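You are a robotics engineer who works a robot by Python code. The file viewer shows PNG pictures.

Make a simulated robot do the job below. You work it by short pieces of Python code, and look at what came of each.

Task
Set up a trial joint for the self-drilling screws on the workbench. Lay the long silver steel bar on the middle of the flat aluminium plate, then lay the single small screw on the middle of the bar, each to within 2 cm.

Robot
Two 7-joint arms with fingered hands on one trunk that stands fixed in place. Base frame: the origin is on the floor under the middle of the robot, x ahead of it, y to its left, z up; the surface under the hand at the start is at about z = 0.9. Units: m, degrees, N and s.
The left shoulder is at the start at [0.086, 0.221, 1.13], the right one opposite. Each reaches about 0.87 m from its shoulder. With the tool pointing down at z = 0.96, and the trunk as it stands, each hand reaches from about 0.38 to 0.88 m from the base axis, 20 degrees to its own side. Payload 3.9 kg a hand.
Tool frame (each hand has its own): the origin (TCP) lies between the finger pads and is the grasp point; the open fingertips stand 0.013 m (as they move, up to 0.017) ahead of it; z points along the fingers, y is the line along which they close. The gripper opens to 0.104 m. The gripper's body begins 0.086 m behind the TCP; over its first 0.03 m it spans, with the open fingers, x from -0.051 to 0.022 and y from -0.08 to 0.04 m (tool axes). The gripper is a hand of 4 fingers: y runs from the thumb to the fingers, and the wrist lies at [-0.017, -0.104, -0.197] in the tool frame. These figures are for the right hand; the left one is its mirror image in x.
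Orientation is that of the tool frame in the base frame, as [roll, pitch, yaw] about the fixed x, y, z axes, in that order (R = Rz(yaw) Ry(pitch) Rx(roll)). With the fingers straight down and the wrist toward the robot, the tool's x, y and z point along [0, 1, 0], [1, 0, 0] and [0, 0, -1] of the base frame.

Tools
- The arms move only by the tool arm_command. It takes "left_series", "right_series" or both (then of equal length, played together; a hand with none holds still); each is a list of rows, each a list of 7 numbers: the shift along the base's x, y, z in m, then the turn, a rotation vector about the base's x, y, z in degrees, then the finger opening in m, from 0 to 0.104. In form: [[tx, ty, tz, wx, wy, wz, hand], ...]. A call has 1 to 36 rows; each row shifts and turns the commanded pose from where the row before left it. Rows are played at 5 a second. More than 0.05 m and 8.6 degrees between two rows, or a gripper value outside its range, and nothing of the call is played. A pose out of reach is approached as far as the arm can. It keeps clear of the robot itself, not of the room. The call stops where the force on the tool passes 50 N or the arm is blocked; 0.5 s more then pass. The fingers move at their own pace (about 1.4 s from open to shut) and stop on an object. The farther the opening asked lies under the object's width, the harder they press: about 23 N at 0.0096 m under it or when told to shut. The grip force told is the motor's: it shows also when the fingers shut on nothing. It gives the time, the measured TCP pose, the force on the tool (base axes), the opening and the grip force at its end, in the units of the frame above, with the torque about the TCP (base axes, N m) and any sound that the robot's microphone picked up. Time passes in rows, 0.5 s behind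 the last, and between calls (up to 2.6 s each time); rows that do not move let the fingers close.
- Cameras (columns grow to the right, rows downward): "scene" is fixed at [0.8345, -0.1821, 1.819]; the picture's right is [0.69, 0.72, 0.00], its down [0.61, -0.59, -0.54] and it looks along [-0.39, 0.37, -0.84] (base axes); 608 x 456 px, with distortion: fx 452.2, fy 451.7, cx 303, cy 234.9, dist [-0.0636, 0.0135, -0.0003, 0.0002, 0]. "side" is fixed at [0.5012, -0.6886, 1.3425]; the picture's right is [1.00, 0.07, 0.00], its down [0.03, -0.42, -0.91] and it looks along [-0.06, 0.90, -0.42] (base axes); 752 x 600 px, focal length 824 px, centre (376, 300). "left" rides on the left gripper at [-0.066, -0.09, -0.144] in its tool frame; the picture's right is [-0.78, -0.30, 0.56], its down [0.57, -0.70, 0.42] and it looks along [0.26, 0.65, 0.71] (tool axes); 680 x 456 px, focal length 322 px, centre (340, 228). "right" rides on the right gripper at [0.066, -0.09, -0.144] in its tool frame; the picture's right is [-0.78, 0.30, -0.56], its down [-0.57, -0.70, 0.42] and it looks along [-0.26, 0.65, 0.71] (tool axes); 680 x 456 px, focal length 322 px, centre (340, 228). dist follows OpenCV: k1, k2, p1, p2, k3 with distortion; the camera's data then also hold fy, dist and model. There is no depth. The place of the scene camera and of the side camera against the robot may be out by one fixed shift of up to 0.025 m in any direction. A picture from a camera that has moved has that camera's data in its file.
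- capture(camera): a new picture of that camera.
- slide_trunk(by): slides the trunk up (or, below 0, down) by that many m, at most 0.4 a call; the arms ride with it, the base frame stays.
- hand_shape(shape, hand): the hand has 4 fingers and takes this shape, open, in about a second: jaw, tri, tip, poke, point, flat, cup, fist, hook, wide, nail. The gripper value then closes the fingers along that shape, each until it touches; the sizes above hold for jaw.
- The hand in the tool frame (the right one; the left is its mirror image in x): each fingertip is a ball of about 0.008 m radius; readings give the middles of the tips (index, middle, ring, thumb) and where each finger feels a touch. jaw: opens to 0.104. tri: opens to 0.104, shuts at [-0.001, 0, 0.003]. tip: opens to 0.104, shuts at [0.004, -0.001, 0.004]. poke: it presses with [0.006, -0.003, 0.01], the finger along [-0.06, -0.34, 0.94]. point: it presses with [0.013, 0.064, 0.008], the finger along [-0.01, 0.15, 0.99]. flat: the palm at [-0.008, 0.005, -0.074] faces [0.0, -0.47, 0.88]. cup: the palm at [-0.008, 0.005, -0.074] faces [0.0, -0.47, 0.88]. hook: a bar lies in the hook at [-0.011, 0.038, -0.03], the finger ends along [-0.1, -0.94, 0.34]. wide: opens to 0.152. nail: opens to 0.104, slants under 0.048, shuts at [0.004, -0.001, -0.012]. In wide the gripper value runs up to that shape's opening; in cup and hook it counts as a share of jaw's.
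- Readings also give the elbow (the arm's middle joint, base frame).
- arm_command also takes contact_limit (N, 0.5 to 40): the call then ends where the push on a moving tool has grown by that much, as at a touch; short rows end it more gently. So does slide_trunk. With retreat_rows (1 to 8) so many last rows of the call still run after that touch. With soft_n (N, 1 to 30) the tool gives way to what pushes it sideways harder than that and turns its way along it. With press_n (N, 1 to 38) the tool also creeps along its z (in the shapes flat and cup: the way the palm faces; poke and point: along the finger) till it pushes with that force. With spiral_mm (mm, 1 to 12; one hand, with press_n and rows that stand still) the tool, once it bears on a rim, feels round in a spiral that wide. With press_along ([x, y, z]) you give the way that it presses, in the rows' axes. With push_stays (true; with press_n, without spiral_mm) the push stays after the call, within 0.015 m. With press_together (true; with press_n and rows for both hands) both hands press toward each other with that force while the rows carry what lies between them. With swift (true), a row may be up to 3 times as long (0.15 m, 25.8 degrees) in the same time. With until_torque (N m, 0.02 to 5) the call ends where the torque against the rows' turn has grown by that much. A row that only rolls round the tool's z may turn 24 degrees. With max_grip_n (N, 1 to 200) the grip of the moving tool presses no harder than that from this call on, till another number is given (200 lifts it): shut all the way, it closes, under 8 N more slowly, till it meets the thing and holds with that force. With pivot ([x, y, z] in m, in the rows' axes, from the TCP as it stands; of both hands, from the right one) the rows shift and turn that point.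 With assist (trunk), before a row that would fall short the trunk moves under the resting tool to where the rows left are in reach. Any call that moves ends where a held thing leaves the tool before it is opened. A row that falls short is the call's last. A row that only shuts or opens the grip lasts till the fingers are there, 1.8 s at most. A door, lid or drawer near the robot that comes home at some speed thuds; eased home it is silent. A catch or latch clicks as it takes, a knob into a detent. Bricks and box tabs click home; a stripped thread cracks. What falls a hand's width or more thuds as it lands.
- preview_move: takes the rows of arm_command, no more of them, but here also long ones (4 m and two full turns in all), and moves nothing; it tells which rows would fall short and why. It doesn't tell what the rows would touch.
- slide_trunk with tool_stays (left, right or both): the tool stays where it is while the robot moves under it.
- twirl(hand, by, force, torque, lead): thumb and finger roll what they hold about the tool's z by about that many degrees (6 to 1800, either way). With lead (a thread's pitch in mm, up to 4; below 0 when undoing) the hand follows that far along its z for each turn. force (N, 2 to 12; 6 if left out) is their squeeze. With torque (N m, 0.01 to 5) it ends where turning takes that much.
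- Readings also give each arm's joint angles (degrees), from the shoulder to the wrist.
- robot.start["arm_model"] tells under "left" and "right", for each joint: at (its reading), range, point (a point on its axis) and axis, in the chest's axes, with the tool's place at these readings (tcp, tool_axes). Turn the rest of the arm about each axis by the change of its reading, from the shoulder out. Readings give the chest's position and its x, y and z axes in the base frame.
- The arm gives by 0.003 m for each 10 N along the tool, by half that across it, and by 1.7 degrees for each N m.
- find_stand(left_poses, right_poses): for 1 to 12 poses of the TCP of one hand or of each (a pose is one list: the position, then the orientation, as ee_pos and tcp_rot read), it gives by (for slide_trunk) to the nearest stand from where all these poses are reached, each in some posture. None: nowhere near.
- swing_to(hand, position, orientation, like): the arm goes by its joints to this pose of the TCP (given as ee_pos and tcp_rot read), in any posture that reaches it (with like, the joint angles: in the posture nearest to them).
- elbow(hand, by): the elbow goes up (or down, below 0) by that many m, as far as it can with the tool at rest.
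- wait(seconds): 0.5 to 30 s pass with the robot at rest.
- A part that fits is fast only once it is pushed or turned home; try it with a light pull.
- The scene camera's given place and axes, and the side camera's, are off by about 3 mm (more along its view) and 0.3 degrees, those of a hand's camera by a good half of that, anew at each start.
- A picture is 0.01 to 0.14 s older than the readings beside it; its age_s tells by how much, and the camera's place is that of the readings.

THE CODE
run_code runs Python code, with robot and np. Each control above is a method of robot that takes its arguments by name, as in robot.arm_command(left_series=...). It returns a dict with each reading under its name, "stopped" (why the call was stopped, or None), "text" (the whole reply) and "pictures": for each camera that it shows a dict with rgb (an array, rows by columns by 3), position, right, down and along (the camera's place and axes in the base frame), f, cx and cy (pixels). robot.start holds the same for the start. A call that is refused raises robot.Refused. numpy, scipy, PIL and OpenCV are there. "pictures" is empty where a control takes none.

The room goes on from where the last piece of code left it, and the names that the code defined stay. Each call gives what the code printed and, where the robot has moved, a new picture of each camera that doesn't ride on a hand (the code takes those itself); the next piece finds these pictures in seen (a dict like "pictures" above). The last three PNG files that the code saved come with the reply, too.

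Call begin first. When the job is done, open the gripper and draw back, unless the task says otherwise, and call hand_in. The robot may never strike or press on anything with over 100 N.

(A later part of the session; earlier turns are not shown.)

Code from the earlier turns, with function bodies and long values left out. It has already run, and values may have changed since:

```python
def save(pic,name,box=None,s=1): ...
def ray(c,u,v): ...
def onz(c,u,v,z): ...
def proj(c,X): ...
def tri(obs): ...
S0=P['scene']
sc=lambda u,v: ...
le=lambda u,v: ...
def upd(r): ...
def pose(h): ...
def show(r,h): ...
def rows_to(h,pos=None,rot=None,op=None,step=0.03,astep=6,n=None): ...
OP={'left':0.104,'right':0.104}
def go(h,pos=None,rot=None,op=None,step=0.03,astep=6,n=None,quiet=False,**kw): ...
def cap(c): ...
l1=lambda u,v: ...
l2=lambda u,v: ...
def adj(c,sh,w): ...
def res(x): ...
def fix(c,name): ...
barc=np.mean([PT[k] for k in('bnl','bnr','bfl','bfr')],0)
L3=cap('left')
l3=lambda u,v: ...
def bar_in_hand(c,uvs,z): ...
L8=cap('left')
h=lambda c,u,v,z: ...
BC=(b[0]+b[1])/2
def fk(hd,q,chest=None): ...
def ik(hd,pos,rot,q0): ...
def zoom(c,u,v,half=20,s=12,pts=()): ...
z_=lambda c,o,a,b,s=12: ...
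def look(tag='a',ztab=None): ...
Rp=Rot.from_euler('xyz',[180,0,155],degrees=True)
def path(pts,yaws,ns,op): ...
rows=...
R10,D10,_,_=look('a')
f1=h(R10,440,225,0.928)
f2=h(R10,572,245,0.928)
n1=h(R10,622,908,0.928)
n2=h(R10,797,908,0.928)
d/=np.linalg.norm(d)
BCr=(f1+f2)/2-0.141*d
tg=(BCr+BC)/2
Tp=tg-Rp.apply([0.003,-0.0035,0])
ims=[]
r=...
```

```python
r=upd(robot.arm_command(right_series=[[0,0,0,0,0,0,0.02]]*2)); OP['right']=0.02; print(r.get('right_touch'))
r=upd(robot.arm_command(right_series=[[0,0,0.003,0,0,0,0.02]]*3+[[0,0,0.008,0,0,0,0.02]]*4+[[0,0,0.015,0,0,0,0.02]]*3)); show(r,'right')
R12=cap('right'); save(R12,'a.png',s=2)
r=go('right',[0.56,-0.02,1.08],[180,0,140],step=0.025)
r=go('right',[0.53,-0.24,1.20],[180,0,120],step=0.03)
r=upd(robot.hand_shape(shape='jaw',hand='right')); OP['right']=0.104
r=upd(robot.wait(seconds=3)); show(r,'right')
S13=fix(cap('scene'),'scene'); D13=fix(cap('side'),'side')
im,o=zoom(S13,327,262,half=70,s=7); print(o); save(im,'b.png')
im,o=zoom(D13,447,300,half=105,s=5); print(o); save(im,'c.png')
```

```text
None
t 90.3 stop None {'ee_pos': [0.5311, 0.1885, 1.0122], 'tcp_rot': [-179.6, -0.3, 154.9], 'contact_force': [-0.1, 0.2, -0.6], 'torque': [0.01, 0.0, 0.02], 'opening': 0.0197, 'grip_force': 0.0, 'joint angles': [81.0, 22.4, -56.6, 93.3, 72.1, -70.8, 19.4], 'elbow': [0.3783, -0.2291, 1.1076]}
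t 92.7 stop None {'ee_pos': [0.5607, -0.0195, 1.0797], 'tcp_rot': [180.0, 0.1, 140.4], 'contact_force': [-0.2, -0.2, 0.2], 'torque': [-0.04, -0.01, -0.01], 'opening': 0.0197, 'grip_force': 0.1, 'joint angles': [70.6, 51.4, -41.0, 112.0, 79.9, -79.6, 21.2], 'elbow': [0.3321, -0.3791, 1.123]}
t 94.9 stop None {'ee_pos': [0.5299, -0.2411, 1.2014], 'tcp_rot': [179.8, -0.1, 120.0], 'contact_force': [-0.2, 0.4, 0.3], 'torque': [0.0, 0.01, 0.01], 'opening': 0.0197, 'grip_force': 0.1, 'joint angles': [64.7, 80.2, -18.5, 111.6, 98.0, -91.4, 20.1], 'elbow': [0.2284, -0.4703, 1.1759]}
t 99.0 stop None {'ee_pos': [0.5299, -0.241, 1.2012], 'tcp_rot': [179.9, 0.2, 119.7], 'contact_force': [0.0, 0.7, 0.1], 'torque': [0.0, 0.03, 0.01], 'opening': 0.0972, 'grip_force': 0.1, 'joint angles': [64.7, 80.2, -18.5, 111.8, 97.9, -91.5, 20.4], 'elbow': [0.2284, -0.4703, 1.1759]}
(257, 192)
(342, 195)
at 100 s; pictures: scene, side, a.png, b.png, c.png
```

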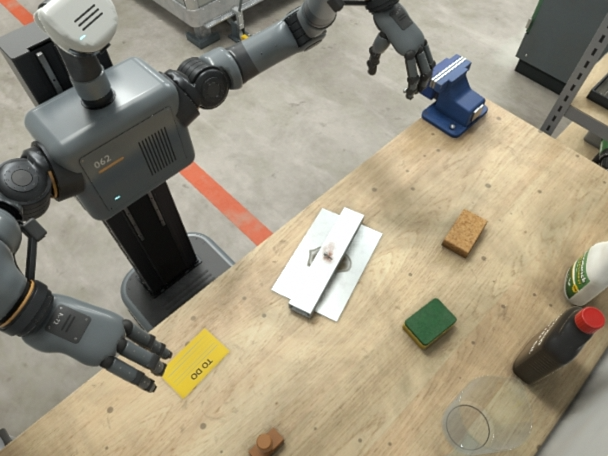

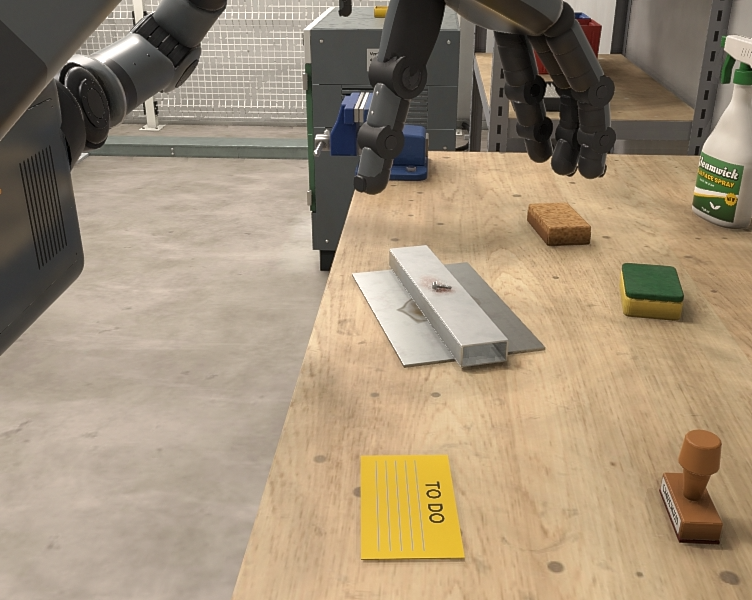

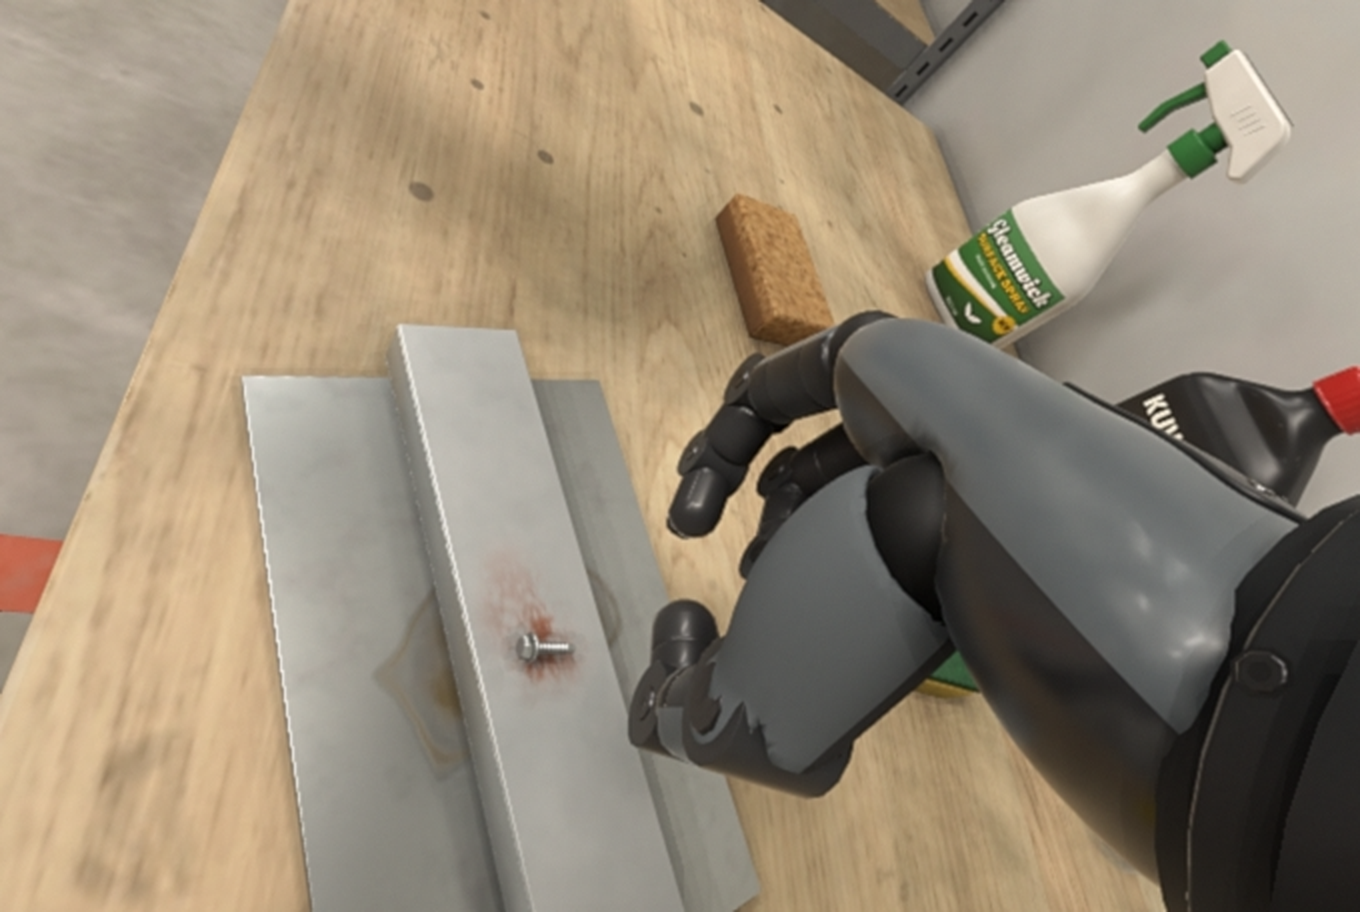

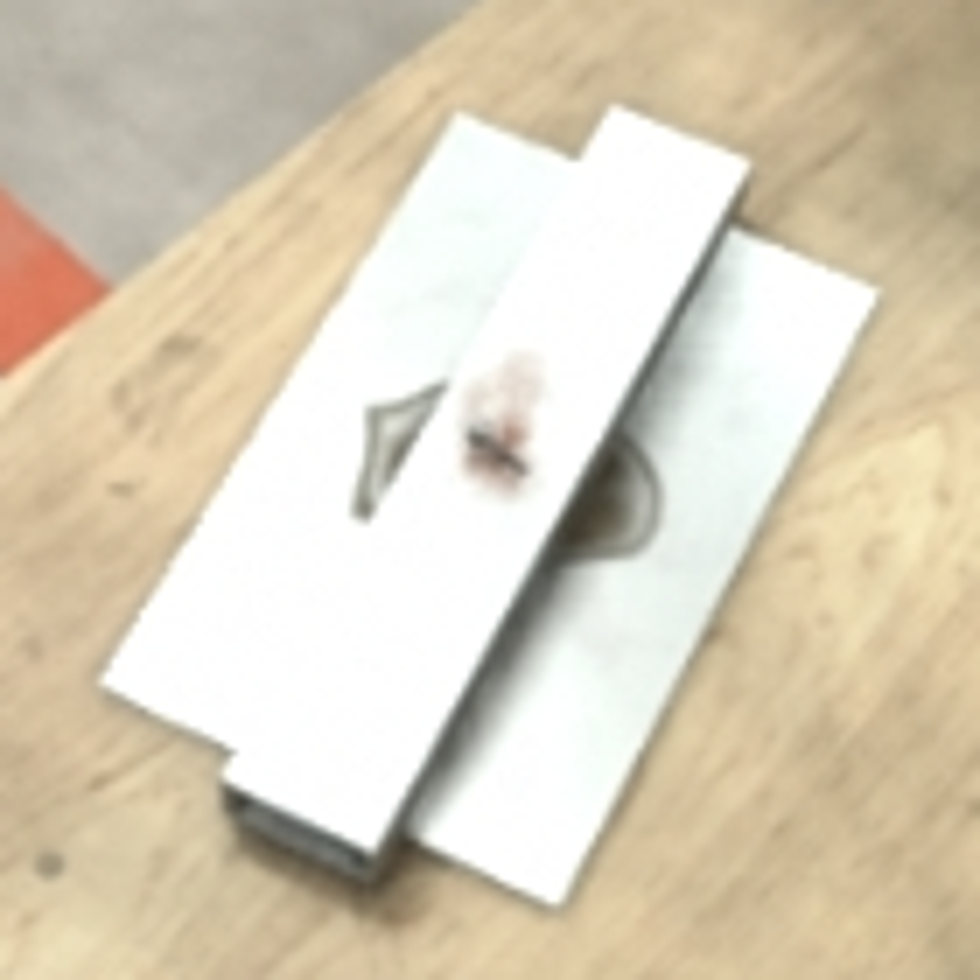

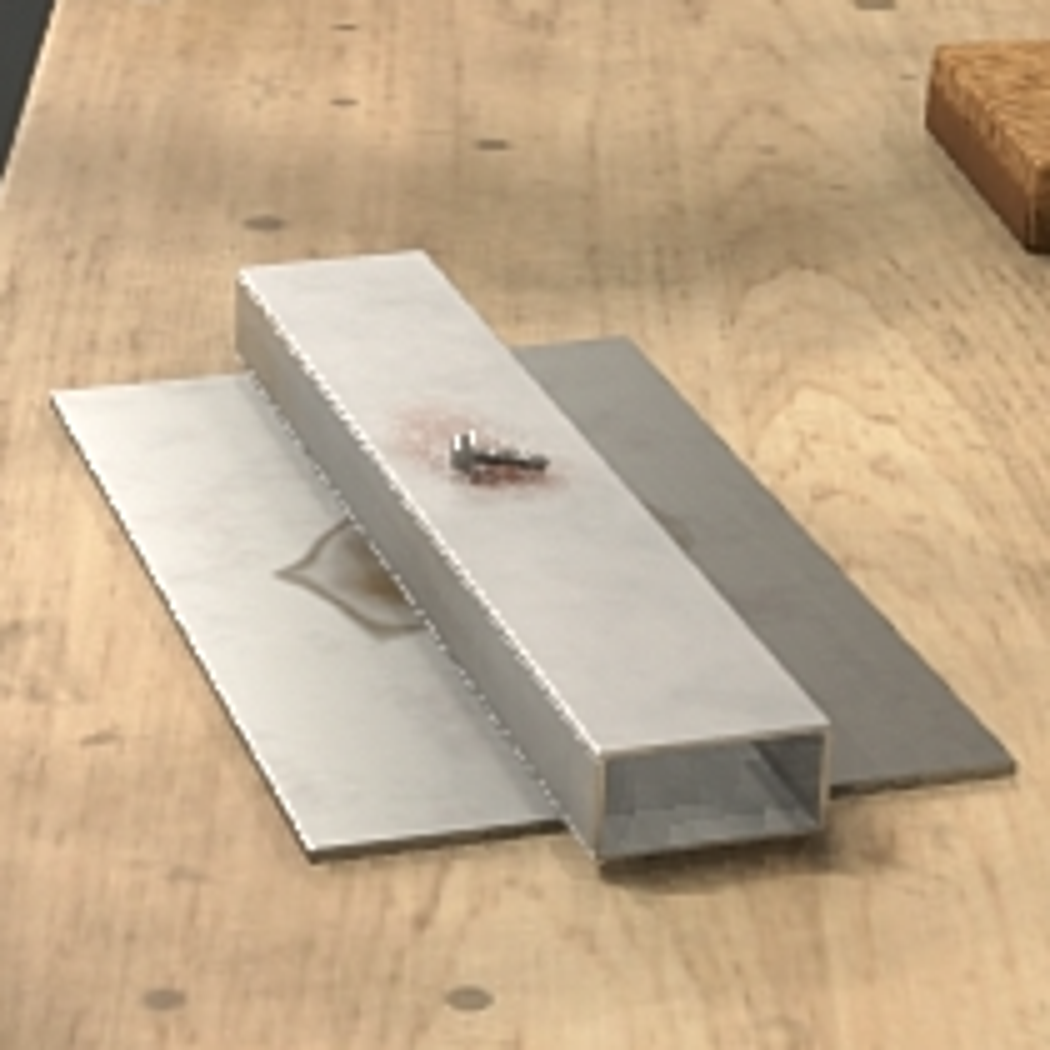

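```python
for c,o,s,P4,B4,sw in[(S13,(257,192),7,[(457,111),(881,291),(557,908),(99,684)],[(613,103),(752,162),(379,853),(222,773)],(497,453)),(D13,(342,195),5,[(50,391),(627,336),(1016,762),(309,850)],[(240,269),(422,250),(831,722),(600,753)],(498,457))]:
    pc=np.mean([onz(*z_(c,o,*q,s),0.903) for q in P4],0); bc=np.mean([onz(*z_(c,o,*q,s),0.928) for q in B4],0); sp=onz(*z_(c,o,*sw,s),0.932)
    print(pc,bc,sp,'bar-plate mm',1000*np.linalg.norm((bc-pc)[:2]),'screw-bar mm',1000*np.linalg.norm((sp-bc)[:2]))
r=upd(robot.wait(seconds=5)); D14=fix(cap('side'),'side')
save(np.hstack([zoom(D13,441,286,half=30,s=8)[0],zoom(D14,441,286,half=30,s=8)[0]]),'a.png')
save(np.hstack([S0['rgb'],cap('scene')['rgb']]),'b.png')
```

```text
[0.525  0.1887 0.903 ] [0.5263 0.1855 0.928 ] [0.5269 0.1815 0.932 ] bar-plate mm 3.464139439889628 screw-bar mm 4.013725737080239
[0.524  0.1849 0.903 ] [0.5259 0.1826 0.928 ] [0.5254 0.1801 0.932 ] bar-plate mm 3.095937317305474 screw-bar mm 2.507303418261909
at 108 s; pictures: scene, side, a.png, b.png
```

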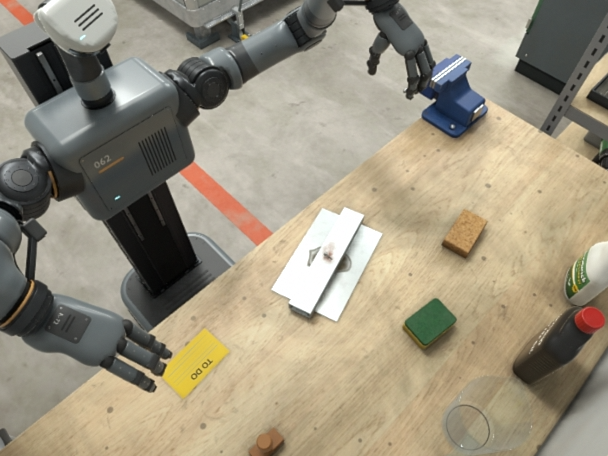

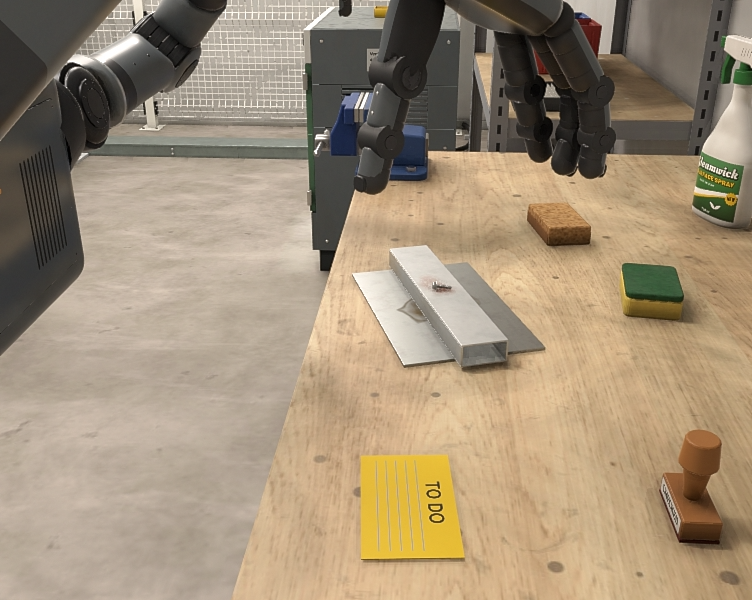

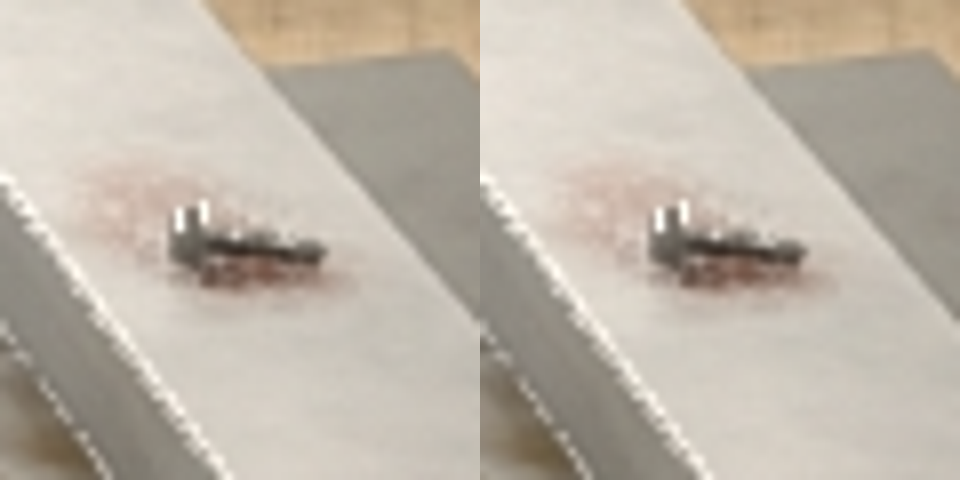

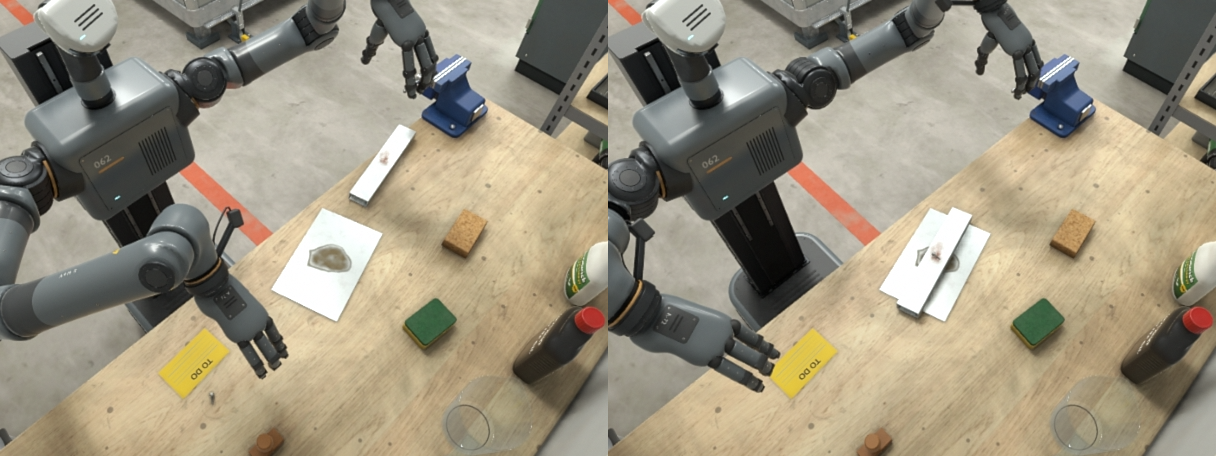

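Request:
hand_in()

```text
Handed in.
```

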